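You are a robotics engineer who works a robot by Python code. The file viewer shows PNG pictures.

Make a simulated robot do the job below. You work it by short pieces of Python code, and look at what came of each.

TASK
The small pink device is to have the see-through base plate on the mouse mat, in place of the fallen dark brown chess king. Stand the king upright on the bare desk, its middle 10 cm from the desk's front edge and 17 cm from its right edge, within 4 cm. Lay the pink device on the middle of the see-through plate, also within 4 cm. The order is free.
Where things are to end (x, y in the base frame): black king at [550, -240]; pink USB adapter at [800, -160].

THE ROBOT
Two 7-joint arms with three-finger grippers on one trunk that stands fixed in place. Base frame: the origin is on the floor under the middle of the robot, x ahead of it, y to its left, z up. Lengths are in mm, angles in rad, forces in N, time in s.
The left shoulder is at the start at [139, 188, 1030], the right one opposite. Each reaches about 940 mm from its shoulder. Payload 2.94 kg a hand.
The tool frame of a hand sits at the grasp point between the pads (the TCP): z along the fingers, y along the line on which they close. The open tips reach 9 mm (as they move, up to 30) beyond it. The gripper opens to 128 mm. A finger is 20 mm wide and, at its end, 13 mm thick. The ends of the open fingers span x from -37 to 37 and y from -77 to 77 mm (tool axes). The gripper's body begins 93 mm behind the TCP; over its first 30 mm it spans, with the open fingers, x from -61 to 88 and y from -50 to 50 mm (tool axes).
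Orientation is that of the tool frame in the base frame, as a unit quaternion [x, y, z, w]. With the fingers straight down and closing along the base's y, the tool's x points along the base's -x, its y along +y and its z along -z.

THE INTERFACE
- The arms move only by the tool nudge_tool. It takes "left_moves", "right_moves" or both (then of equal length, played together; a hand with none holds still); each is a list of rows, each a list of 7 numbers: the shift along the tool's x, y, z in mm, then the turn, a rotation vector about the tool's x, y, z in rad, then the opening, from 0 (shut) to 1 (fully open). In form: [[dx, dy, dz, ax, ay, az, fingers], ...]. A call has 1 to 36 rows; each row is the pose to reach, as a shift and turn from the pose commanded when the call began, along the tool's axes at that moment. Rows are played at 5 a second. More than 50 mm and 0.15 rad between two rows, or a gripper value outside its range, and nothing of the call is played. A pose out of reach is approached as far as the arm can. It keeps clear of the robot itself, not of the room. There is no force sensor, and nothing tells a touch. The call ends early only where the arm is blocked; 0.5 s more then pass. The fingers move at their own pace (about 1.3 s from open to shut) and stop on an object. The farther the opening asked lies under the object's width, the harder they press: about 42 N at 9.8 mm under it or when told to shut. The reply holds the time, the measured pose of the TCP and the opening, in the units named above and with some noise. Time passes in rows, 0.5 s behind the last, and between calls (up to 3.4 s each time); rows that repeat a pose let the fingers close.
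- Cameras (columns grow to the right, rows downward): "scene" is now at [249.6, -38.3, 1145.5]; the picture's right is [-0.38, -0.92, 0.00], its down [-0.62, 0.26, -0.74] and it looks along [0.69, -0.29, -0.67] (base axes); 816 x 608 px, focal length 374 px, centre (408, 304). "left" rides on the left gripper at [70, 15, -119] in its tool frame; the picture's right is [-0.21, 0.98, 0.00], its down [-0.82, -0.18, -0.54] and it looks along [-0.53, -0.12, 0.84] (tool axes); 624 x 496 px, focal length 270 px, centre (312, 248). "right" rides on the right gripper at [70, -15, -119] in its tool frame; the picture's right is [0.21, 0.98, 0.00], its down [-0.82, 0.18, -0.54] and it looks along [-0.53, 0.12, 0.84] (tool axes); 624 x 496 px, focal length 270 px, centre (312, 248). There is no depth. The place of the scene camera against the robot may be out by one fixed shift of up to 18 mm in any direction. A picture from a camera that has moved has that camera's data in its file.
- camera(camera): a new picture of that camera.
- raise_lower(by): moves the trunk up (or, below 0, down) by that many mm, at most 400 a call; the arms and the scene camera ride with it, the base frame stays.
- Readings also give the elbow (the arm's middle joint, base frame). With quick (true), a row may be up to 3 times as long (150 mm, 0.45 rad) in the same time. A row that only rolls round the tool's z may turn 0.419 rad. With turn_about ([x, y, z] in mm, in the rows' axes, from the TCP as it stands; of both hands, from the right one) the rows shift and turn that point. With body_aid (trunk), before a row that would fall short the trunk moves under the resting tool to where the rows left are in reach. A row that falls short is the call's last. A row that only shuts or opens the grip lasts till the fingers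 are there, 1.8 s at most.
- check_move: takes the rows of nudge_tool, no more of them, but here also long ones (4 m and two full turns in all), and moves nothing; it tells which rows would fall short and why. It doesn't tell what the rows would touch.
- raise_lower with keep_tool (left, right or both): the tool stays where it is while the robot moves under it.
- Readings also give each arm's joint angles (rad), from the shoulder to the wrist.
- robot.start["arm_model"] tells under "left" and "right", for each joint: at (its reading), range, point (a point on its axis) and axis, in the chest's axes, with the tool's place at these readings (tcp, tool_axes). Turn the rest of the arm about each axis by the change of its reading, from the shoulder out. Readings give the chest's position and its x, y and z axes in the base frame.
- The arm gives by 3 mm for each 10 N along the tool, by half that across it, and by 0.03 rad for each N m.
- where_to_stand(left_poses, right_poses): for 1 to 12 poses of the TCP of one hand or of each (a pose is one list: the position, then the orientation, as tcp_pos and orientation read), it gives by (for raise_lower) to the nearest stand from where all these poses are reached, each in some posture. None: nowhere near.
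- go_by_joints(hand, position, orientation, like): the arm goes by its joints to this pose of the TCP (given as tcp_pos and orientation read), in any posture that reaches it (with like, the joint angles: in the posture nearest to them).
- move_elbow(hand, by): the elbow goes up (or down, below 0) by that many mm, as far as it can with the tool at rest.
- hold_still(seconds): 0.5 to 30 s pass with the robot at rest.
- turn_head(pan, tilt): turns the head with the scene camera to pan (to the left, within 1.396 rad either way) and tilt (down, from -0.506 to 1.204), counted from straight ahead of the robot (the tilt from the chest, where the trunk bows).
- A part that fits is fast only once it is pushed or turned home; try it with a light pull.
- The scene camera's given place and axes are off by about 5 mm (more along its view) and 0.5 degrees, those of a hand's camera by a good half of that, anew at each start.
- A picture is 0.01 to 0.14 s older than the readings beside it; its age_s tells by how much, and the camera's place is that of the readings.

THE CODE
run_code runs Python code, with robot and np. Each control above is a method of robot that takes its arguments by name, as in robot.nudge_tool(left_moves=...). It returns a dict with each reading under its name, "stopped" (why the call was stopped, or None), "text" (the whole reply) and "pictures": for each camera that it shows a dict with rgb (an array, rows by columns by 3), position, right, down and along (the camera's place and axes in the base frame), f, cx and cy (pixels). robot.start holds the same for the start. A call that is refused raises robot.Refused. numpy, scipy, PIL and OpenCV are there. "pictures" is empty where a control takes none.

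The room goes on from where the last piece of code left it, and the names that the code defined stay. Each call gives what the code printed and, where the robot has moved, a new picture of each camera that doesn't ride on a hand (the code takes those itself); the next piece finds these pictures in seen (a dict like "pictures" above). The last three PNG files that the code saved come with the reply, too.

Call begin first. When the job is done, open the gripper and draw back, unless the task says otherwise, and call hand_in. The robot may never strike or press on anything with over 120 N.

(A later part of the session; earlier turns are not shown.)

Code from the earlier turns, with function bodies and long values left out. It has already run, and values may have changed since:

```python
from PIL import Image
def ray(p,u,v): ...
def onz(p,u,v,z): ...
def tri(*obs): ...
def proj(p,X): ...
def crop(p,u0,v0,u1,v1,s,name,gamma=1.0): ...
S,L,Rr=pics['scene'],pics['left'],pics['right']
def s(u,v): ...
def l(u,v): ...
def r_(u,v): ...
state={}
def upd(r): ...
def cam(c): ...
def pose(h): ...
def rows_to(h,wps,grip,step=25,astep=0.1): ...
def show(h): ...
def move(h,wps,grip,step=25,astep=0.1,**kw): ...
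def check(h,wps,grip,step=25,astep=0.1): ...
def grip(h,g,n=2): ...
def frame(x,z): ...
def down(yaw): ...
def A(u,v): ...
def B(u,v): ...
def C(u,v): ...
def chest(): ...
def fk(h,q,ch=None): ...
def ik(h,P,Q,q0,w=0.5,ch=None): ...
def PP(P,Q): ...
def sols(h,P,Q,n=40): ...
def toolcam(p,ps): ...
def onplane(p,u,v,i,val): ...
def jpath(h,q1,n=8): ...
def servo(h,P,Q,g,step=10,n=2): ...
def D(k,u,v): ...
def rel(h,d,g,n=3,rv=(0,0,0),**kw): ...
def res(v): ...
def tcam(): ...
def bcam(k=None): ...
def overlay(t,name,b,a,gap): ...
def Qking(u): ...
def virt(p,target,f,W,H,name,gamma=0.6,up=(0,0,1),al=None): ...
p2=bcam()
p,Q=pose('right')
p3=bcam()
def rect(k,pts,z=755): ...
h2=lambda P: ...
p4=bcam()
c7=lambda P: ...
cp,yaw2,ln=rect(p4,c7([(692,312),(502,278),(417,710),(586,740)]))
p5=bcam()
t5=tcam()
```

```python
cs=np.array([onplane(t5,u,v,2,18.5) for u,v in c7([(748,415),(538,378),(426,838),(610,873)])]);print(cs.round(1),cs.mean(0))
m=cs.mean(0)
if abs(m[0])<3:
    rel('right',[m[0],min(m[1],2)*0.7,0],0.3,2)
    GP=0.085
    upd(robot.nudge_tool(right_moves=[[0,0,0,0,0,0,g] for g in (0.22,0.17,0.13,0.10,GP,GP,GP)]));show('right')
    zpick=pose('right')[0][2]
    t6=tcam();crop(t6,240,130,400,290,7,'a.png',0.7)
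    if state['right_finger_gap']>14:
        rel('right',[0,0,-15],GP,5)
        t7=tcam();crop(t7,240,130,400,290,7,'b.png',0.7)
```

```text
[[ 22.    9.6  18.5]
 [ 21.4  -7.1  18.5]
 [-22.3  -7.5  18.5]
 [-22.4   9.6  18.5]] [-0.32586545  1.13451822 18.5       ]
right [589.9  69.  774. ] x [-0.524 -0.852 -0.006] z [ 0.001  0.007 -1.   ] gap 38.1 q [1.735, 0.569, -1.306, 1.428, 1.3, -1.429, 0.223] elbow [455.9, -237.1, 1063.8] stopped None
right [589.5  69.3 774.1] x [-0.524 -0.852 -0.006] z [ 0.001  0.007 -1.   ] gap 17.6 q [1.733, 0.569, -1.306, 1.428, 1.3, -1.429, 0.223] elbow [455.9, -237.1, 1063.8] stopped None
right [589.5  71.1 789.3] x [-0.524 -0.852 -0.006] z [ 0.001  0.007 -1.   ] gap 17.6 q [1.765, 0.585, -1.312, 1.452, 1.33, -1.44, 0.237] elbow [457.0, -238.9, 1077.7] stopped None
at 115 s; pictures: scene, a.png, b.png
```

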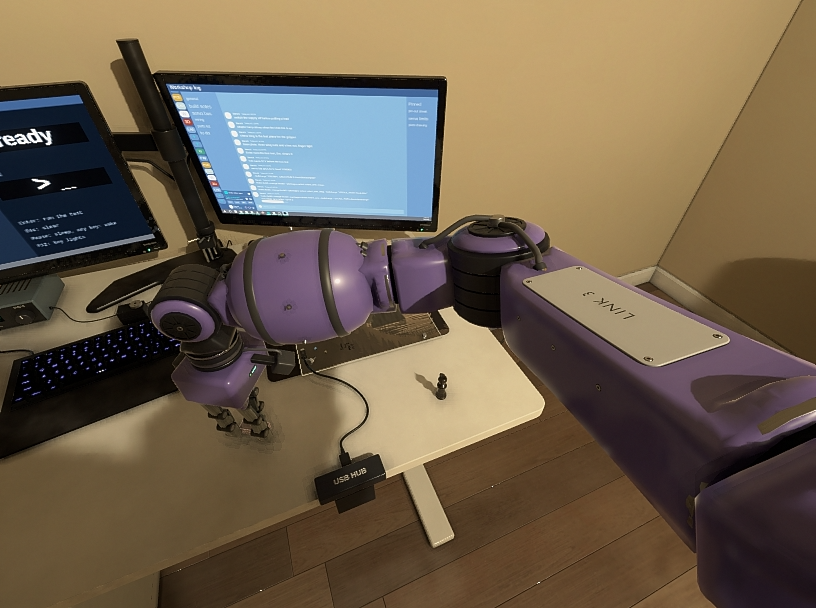

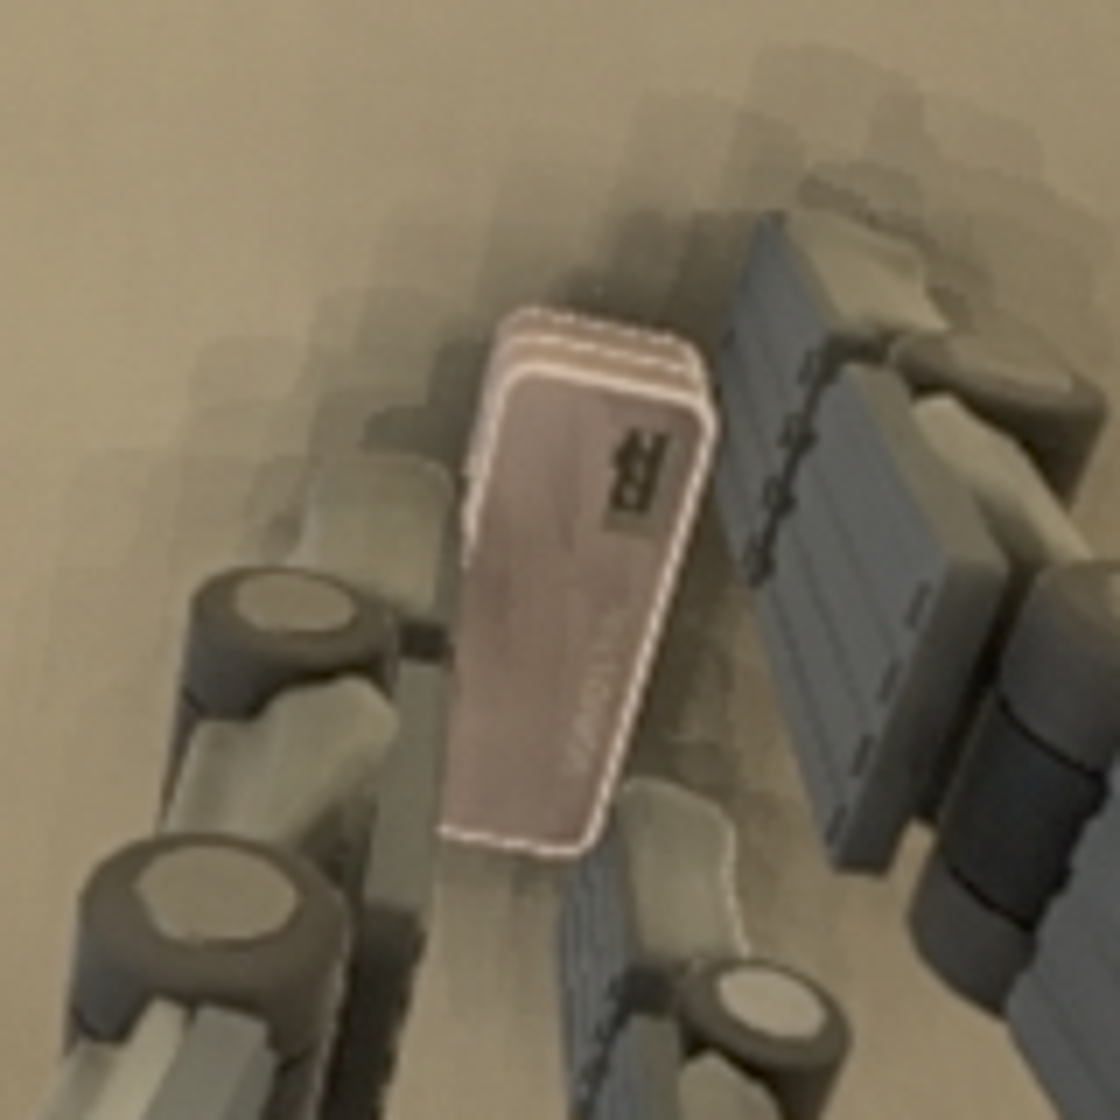

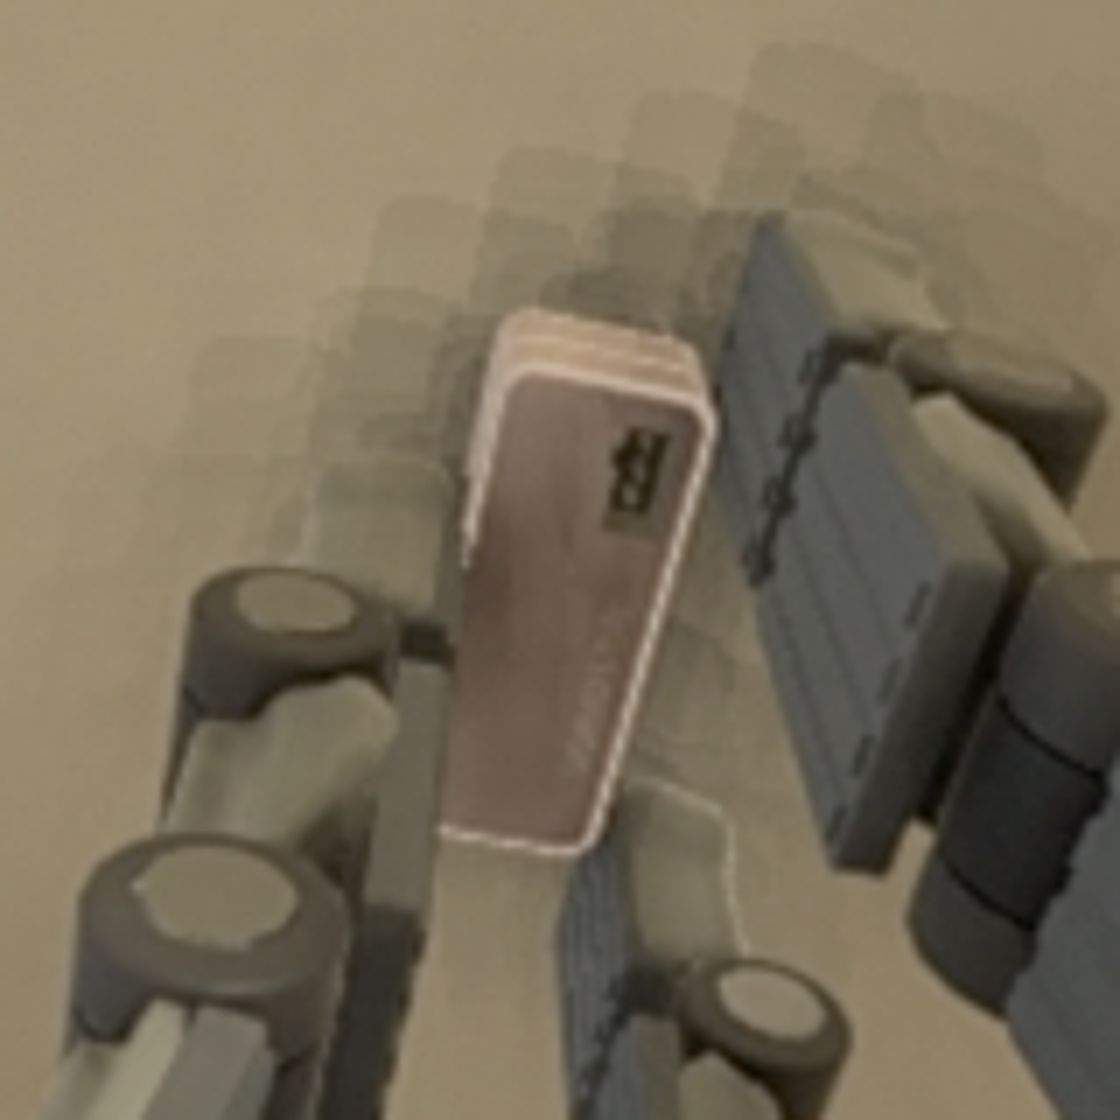

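```python
p,Q=pose('right')
move('right',[([p[0],p[1],870],Q)],GP,15)
sc=cam('scene')
print('monitor lower left',tri((S,212,168),(sc,212,220)))
print('monitor lower right',tri((S,450,178),(sc,437,231)))
print('monitor top right',onplane(sc,447,77,1,-395).round())
print('plate centre',np.mean([[658.6,-296.9],[918.4,-303.3],[921.8,-29.5],[671.7,-22.1]],0))
wp=[([700,-60,870],down(48)),([797,-161,850],down(40))]
check('right',wp+[([797,-161,783],down(40))],GP,20)
```

```text
right [589.3  70.1 870.9] x [-0.524 -0.852 -0.006] z [ 0.001  0.007 -1.   ] gap 17.6 q [1.852, 0.632, -1.232, 1.524, 1.412, -1.56, 0.267] elbow [466.4, -247.9, 1115.7] stopped None
monitor lower left (array([1162. ,   70.8,  826.3]), [23.6, 23.6])
monitor lower right (array([ 939. , -421.5,  807.5]), [1.3, 1.3])
monitor top right [ 888. -395. 1155.]
plate centre [ 792.625 -162.95 ]
right hand would fall short: row 21 (row 21: the arm is stretched; short by 5.0 mm and 0.0 rad; the last pose is in reach with the trunk moved by -50.0 mm; with body_aid the robot looks for a place from which the rows are in reach)
at 117 s; pictures: scene
```

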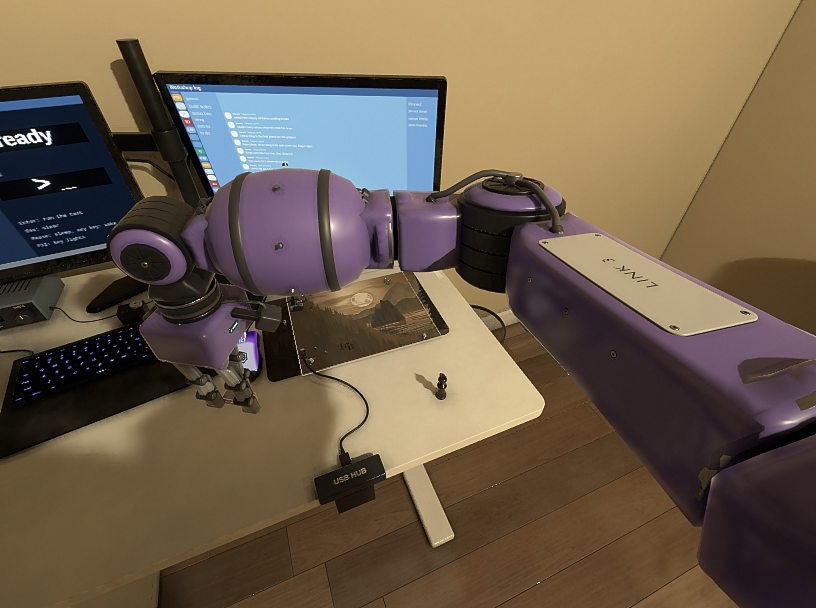

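```python
r=upd(robot.raise_lower(by=-110,keep_tool='both'));show('right');show('left');print(state['chest position'])
c=check('right',wp+[([797,-161,783],down(40))],GP,20)
if 'every row' in c['text']:
    move('right',wp,GP,18,0.08)
    upd(robot.hold_still(seconds=0.5))
    p6=bcam();Image.fromarray(p6['rgb']).resize((1248,992),Image.LANCZOS).save('r.png')
```

```text
right [588.   70.3 869.5] x [-0.524 -0.852 -0.006] z [ 0.001  0.007 -1.   ] gap 17.6 q [2.061, 0.705, -1.136, 1.616, 1.531, -1.717, 0.34] elbow [488.5, -246.2, 1057.4] stopped None
left [ 501.5  331.  1101.1] x [-1.     0.     0.004] z [-0.004 -0.002 -1.   ] gap 127.9 q [2.342, 1.74, -1.11, 1.826, -1.145, 2.011, -2.403] elbow [261.3, 512.6, 1185.1] stopped None
[78.4, 1.0, 1069.9]
every row is in reach
right [ 798.5 -160.9  851.8] x [-0.767 -0.641 -0.003] z [ 0.008 -0.005 -1.   ] gap 17.6 q [2.047, 0.789, -1.122, 0.799, 1.429, -1.653, -0.243] elbow [484.0, -278.9, 1064.0] stopped None
at 124 s; pictures: scene, r.png
```

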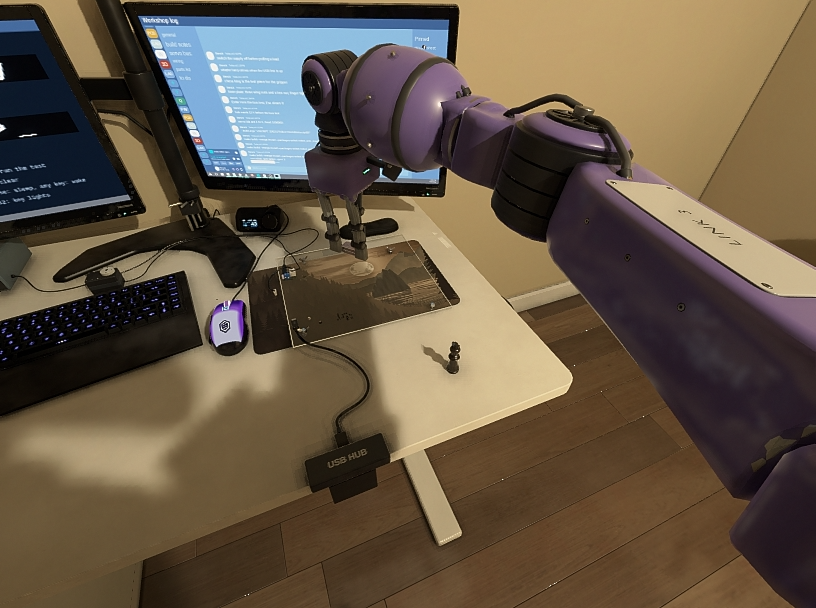

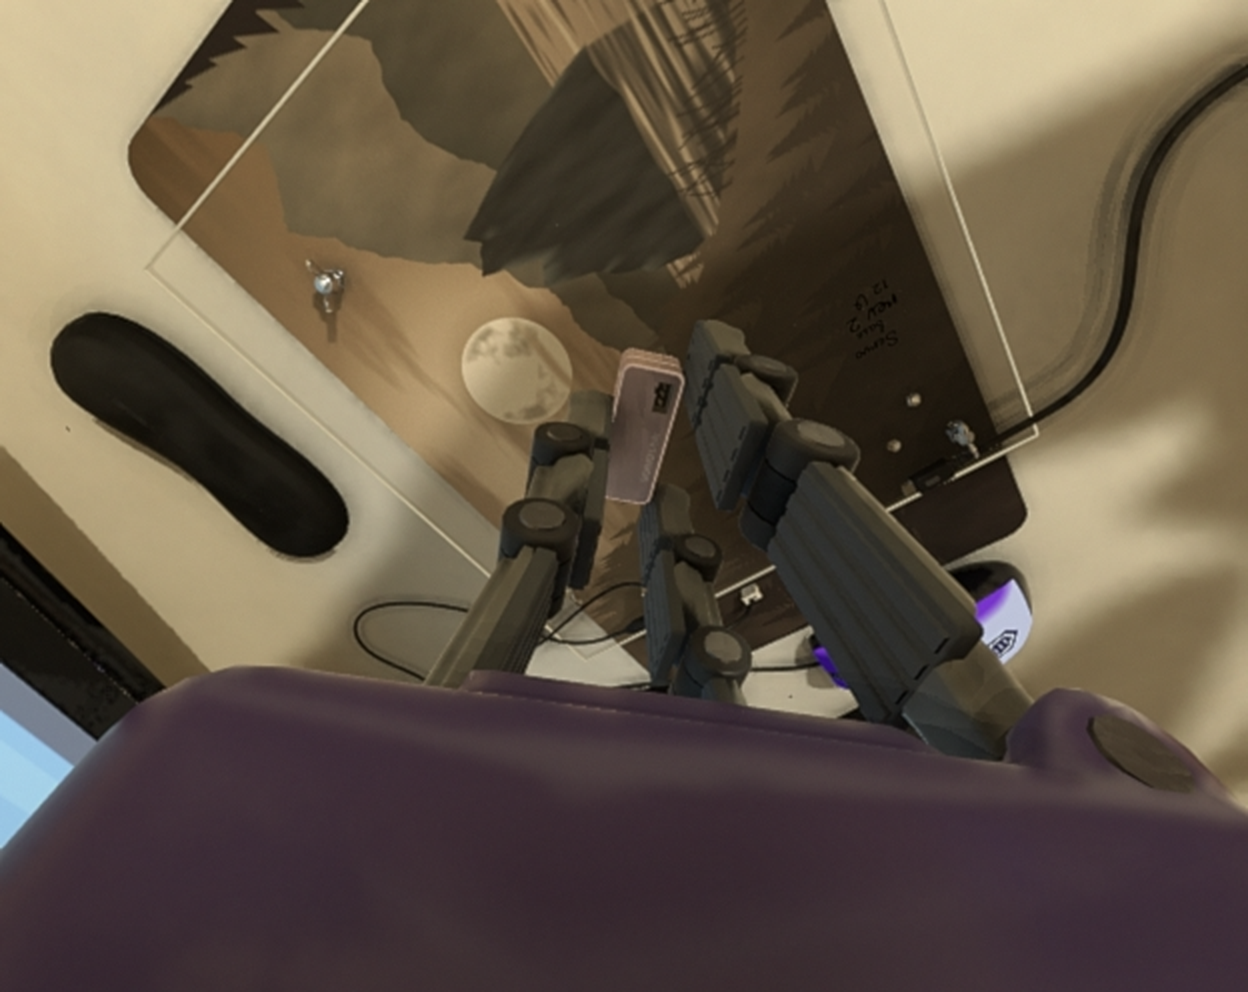

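```python
cn=[onz(p6,u,v,750) for u,v in h2([(148,267),(1038,433),(583,661)])];print(np.round(cn),(cn[0]+cn[1])/2)
move('right',[([798,-161,800],down(40))],GP,10)
move('right',[([798,-161,789],down(40))],GP,4)
zc=pose('right')[0][2]
for i in range(6):
    rel('right',[0,0,1.6],GP,2);zc-=1.6
    z=pose('right')[0][2];print('   cmd',round(zc,1),'lag',round(z-zc,1))
    if z-zc>1.8 or z<782.5: break
t8=tcam();crop(t8,240,130,400,290,7,'a.png',0.7)
```

```text
[[ 930. -306.  750.]
 [ 675.  -21.  750.]
 [ 941.  -28.  750.]] [ 802.47263866 -163.18848161  750.        ]
right [ 798.5 -161.7  799.3] x [-0.767 -0.641  0.001] z [ 0.001 -0.002 -1.   ] gap 17.6 q [1.976, 0.759, -1.117, 0.777, 1.405, -1.588, -0.255] elbow [479.6, -280.1, 1040.6] stopped None
right [ 797.5 -160.   791.4] x [-0.76  -0.649  0.   ] z [-0.007  0.008 -1.   ] gap 17.6 q [1.976, 0.761, -1.148, 0.77, 1.438, -1.564, -0.269] elbow [479.8, -276.9, 1035.1] stopped None
right [ 797.4 -160.6  788.6] x [-0.762 -0.647 -0.   ] z [-0.004  0.005 -1.   ] gap 17.6 q [1.972, 0.759, -1.15, 0.773, 1.435, -1.56, -0.264] elbow [483.1, -277.0, 1035.6] stopped None
   cmd 789.8 lag -1.2
right [ 796.1 -160.5  788.3] x [-0.762 -0.647 -0.   ] z [-0.004  0.005 -1.   ] gap 17.6 q [1.97, 0.759, -1.15, 0.773, 1.435, -1.559, -0.264] elbow [481.7, -276.7, 1033.5] stopped None
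   cmd 788.2 lag 0.1
right [ 796.5 -161.1  785.2] x [-0.762 -0.647 -0.   ] z [-0.004  0.005 -1.   ] gap 17.6 q [1.967, 0.757, -1.15, 0.771, 1.433, -1.555, -0.265] elbow [480.9, -279.1, 1033.8] stopped None
   cmd 786.6 lag -1.4
right [ 796.6 -161.1  785. ] x [-0.762 -0.647 -0.   ] z [-0.004  0.005 -1.   ] gap 17.6 q [1.967, 0.757, -1.15, 0.771, 1.433, -1.555, -0.265] elbow [480.5, -276.0, 1035.0] stopped None
   cmd 785.0 lag 0.0
right [ 796.6 -161.1  785. ] x [-0.762 -0.647 -0.004] z [-0.     0.006 -1.   ] gap 17.6 q [1.965, 0.757, -1.148, 0.773, 1.433, -1.553, -0.265] elbow [479.6, -276.4, 1030.4] stopped None
   cmd 783.4 lag 1.6
right [ 796.6 -161.1  784.9] x [-0.762 -0.647 -0.004] z [-0.     0.006 -1.   ] gap 17.6 q [1.965, 0.757, -1.147, 0.771, 1.433, -1.552, -0.265] elbow [479.6, -276.4, 1030.4] stopped None
   cmd 781.8 lag 3.1
at 130 s; pictures: scene, a.png
```

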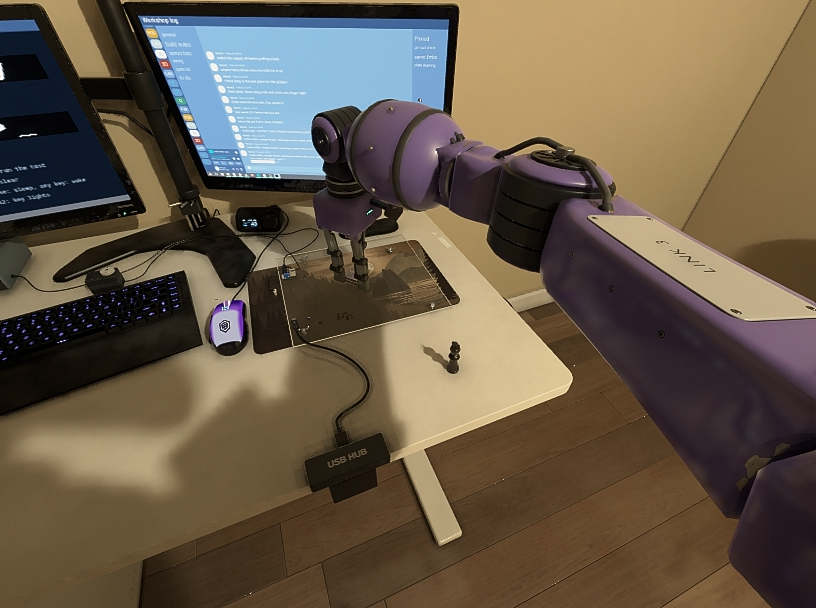

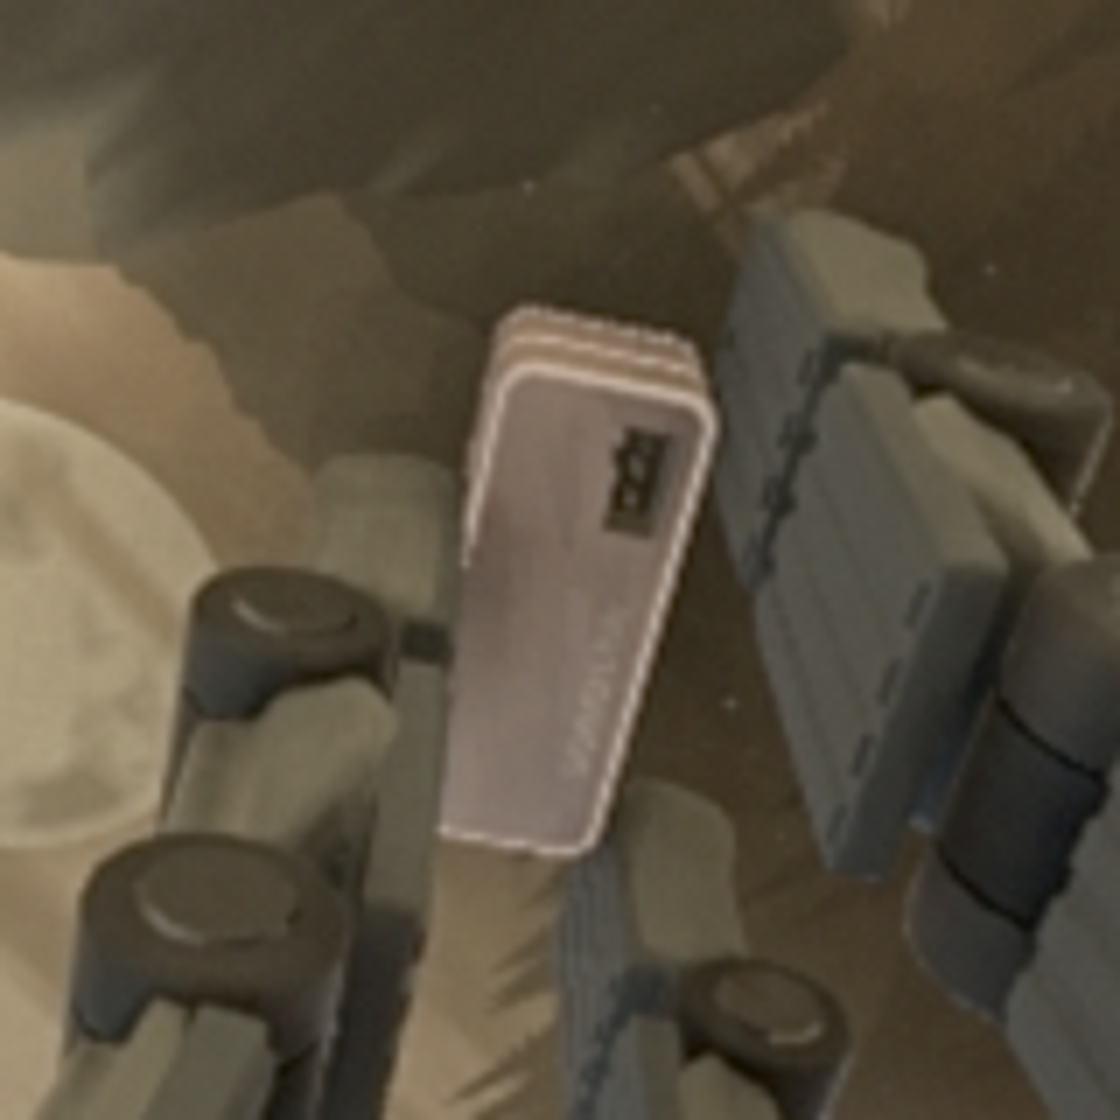

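```python
rel('right',[0,0,-3.2],GP,2)
upd(robot.nudge_tool(right_moves=[[0,0,0,0,0,0,g] for g in (0.125,0.16,0.2,0.28,0.35,0.35)]));show('right')
p,Q=pose('right')
move('right',[(p+[0,0,30],Q)],0.35,8)
move('right',[(p+[-30,0,110],Q)],0.35,15)
grip('right',1.0,2)
f1=bcam();Image.fromarray(f1['rgb']).resize((1248,992),Image.LANCZOS).save('a.png')
move('right',[([680,-230,940],down(20)),([570,-260,950],down(0))],1.0,20)
upd(robot.hold_still(seconds=1))
f2=bcam();Image.fromarray(f2['rgb']).resize((1248,992),Image.LANCZOS).save('b.png')
```

```text
right [ 796.6 -161.1  785. ] x [-0.762 -0.647 -0.002] z [-0.002  0.006 -1.   ] gap 17.6 q [1.965, 0.759, -1.147, 0.773, 1.431, -1.553, -0.265] elbow [479.6, -276.4, 1030.4] stopped None
right [ 797.2 -161.1  784.2] x [-0.762 -0.647 -0.005] z [-0.001  0.008 -1.   ] gap 44.5 q [1.963, 0.759, -1.147, 0.777, 1.431, -1.553, -0.264] elbow [481.5, -279.0, 1031.1] stopped None
right [ 797.8 -160.   814.2] x [-0.762 -0.647 -0.005] z [-0.001  0.008 -1.   ] gap 44.5 q [1.998, 0.773, -1.129, 0.789, 1.433, -1.6, -0.258] elbow [480.2, -277.2, 1045.8] stopped None
right [ 767.4 -160.1  895.3] x [-0.762 -0.648 -0.002] z [-0.002  0.006 -1.   ] gap 44.5 q [2.059, 0.899, -1.101, 1.016, 1.487, -1.726, -0.133] elbow [472.4, -316.9, 1080.5] stopped None
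right [ 767.  -161.3  893.5] x [-0.762 -0.648  0.005] z [-0.006 -0.    -1.   ] gap 127.7 q [2.063, 0.894, -1.105, 1.007, 1.484, -1.731, -0.136] elbow [470.9, -311.6, 1080.7] stopped None
right [ 569.9 -260.4  948.8] x [-1.     0.004 -0.006] z [ 0.006  0.002 -1.   ] gap 127.7 q [1.908, 1.529, -0.962, 1.888, 1.763, -1.747, 0.86] elbow [327.4, -490.1, 1118.9] stopped None
at 141 s; pictures: scene, a.png, b.png
```

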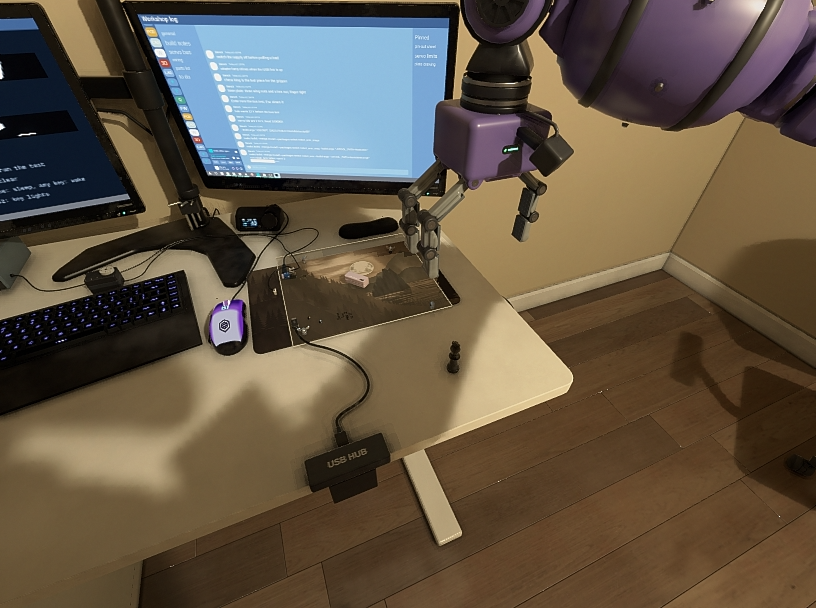

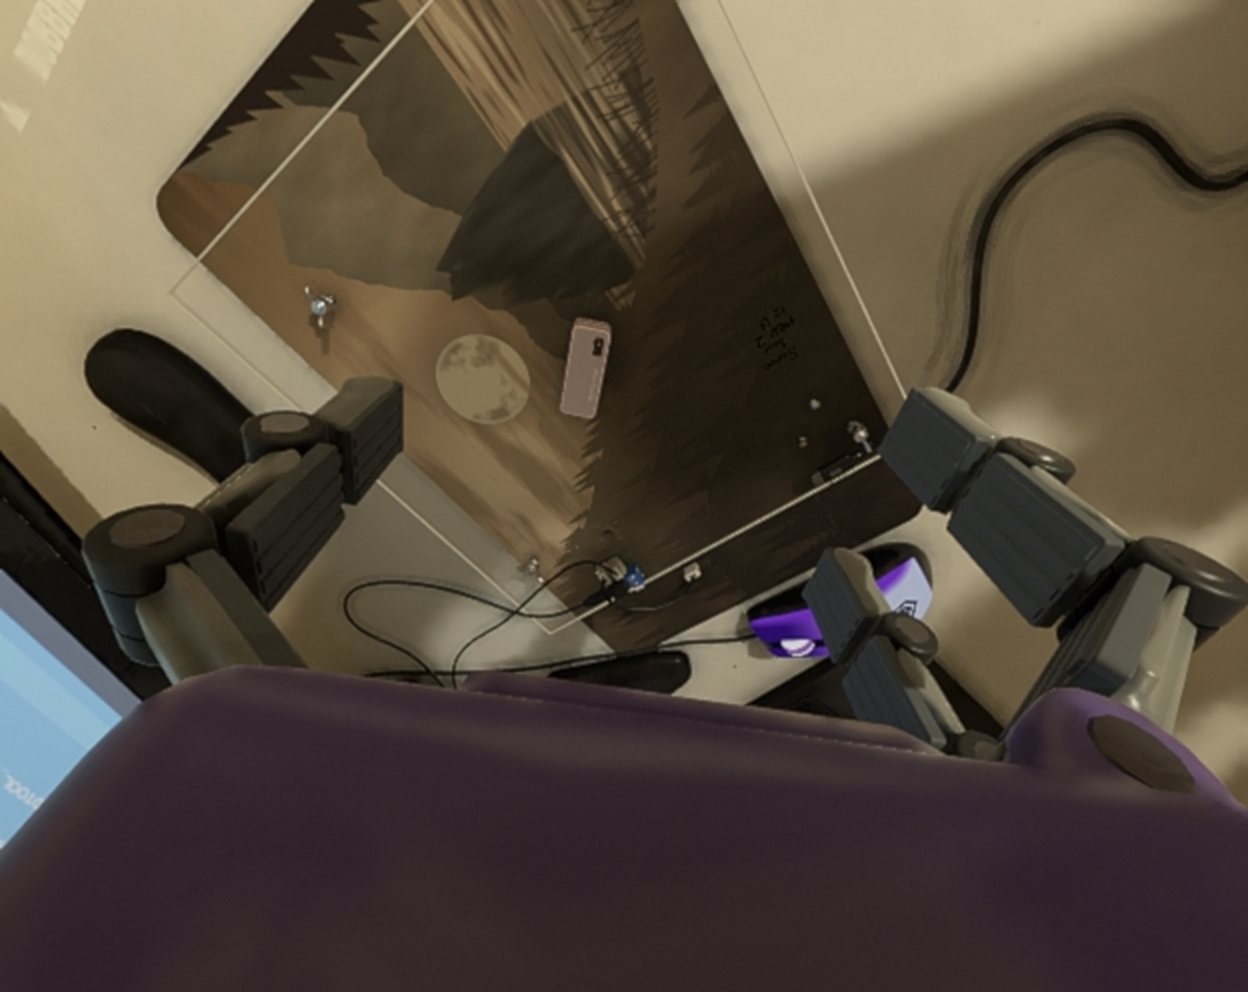

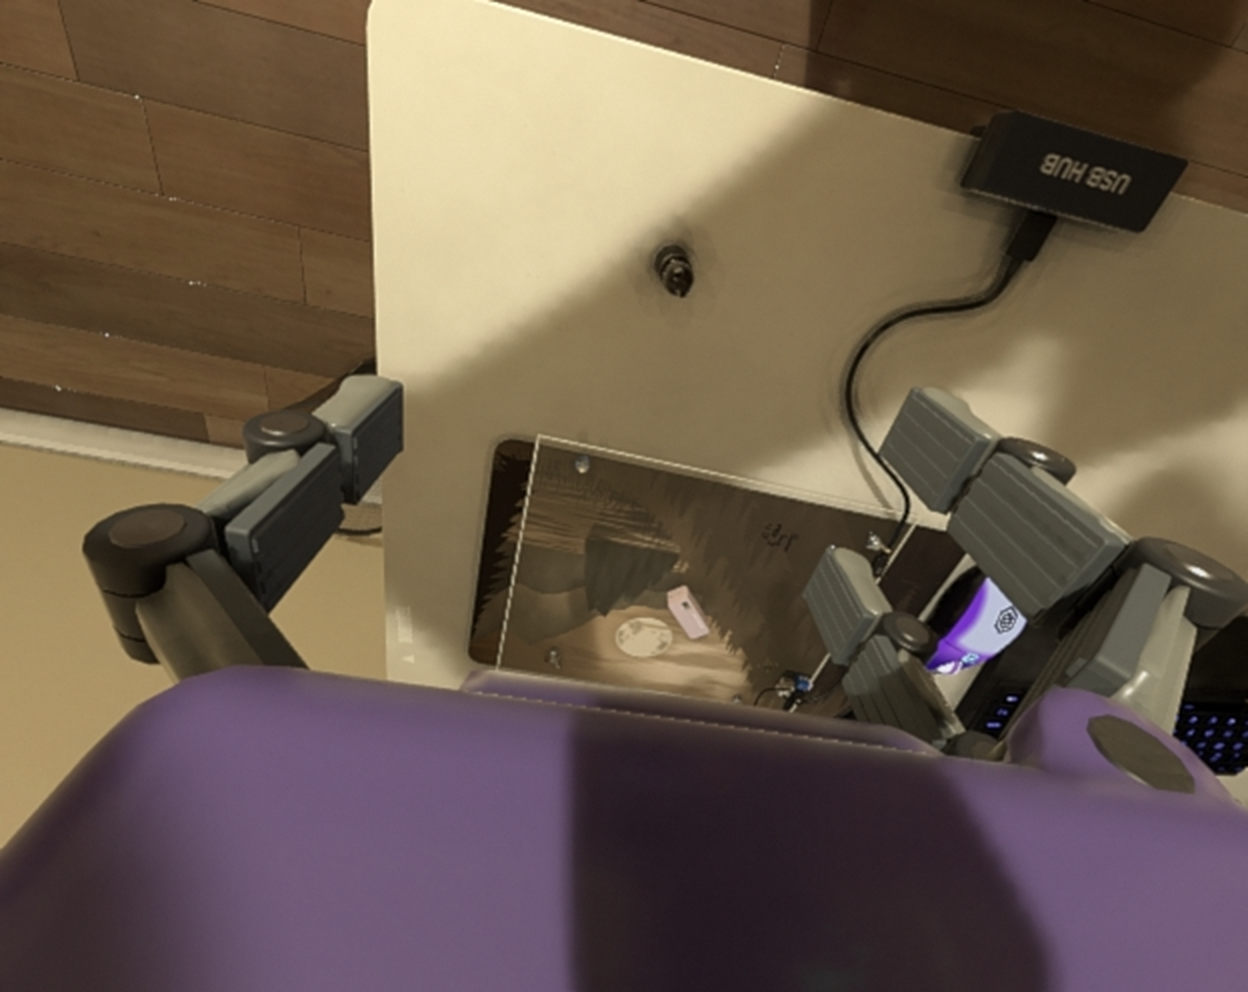

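```python
kp=onz(f2,673/2,262/2,743);print('king',kp.round())
print('front edge',onz(f2,700/2,56/2,740).round(),'right edge',onz(f2,372/2,200/2,740).round())
print('pink',onz(f1,586/2,372/2,765).round())
print('plate NR',onz(f2,539/2,435/2,750).round(),'NL',onz(f2,915/2,524/2,750).round(),'FR',onz(f1,172/2,292/2,750).round(),'FL',onz(f1,550/2,633/2,750).round())
move('right',[([490,-340,1030],down(0))],1.0,20)
upd(robot.hold_still(seconds=3))
sc=cam('scene');crop(sc,200,190,600,420,3,'s.png',0.8)
```

```text
king [ 547. -239.  743.]
front edge [ 456. -251.  740.] right edge [ 553. -407.  740.]
pink [ 795. -160.  765.]
plate NR [ 669. -299.  750.] NL [682. -18. 750.] FR [ 930. -304.  750.] FL [939. -24. 750.]
right [ 490.4 -339.2 1028.4] x [-1.     0.    -0.002] z [ 0.002  0.004 -1.   ] gap 127.7 q [1.922, 1.84, -0.848, 1.97, 1.963, -1.841, 0.714] elbow [229.9, -529.5, 1163.9] stopped None
at 146 s; pictures: scene, s.png
```

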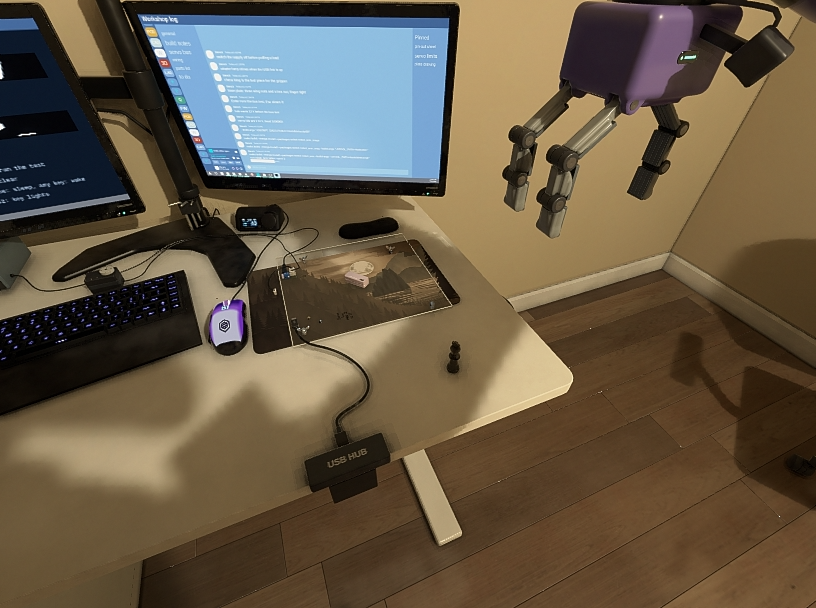

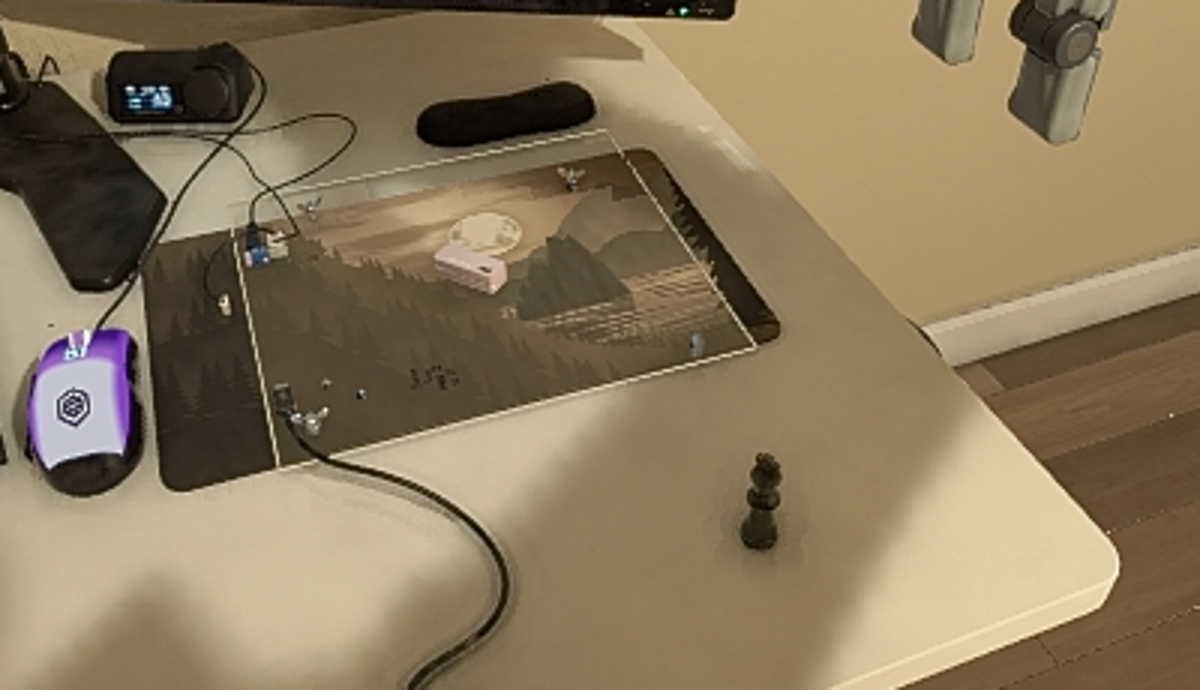

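Request:
hand_in()

```text
Handed in.
```

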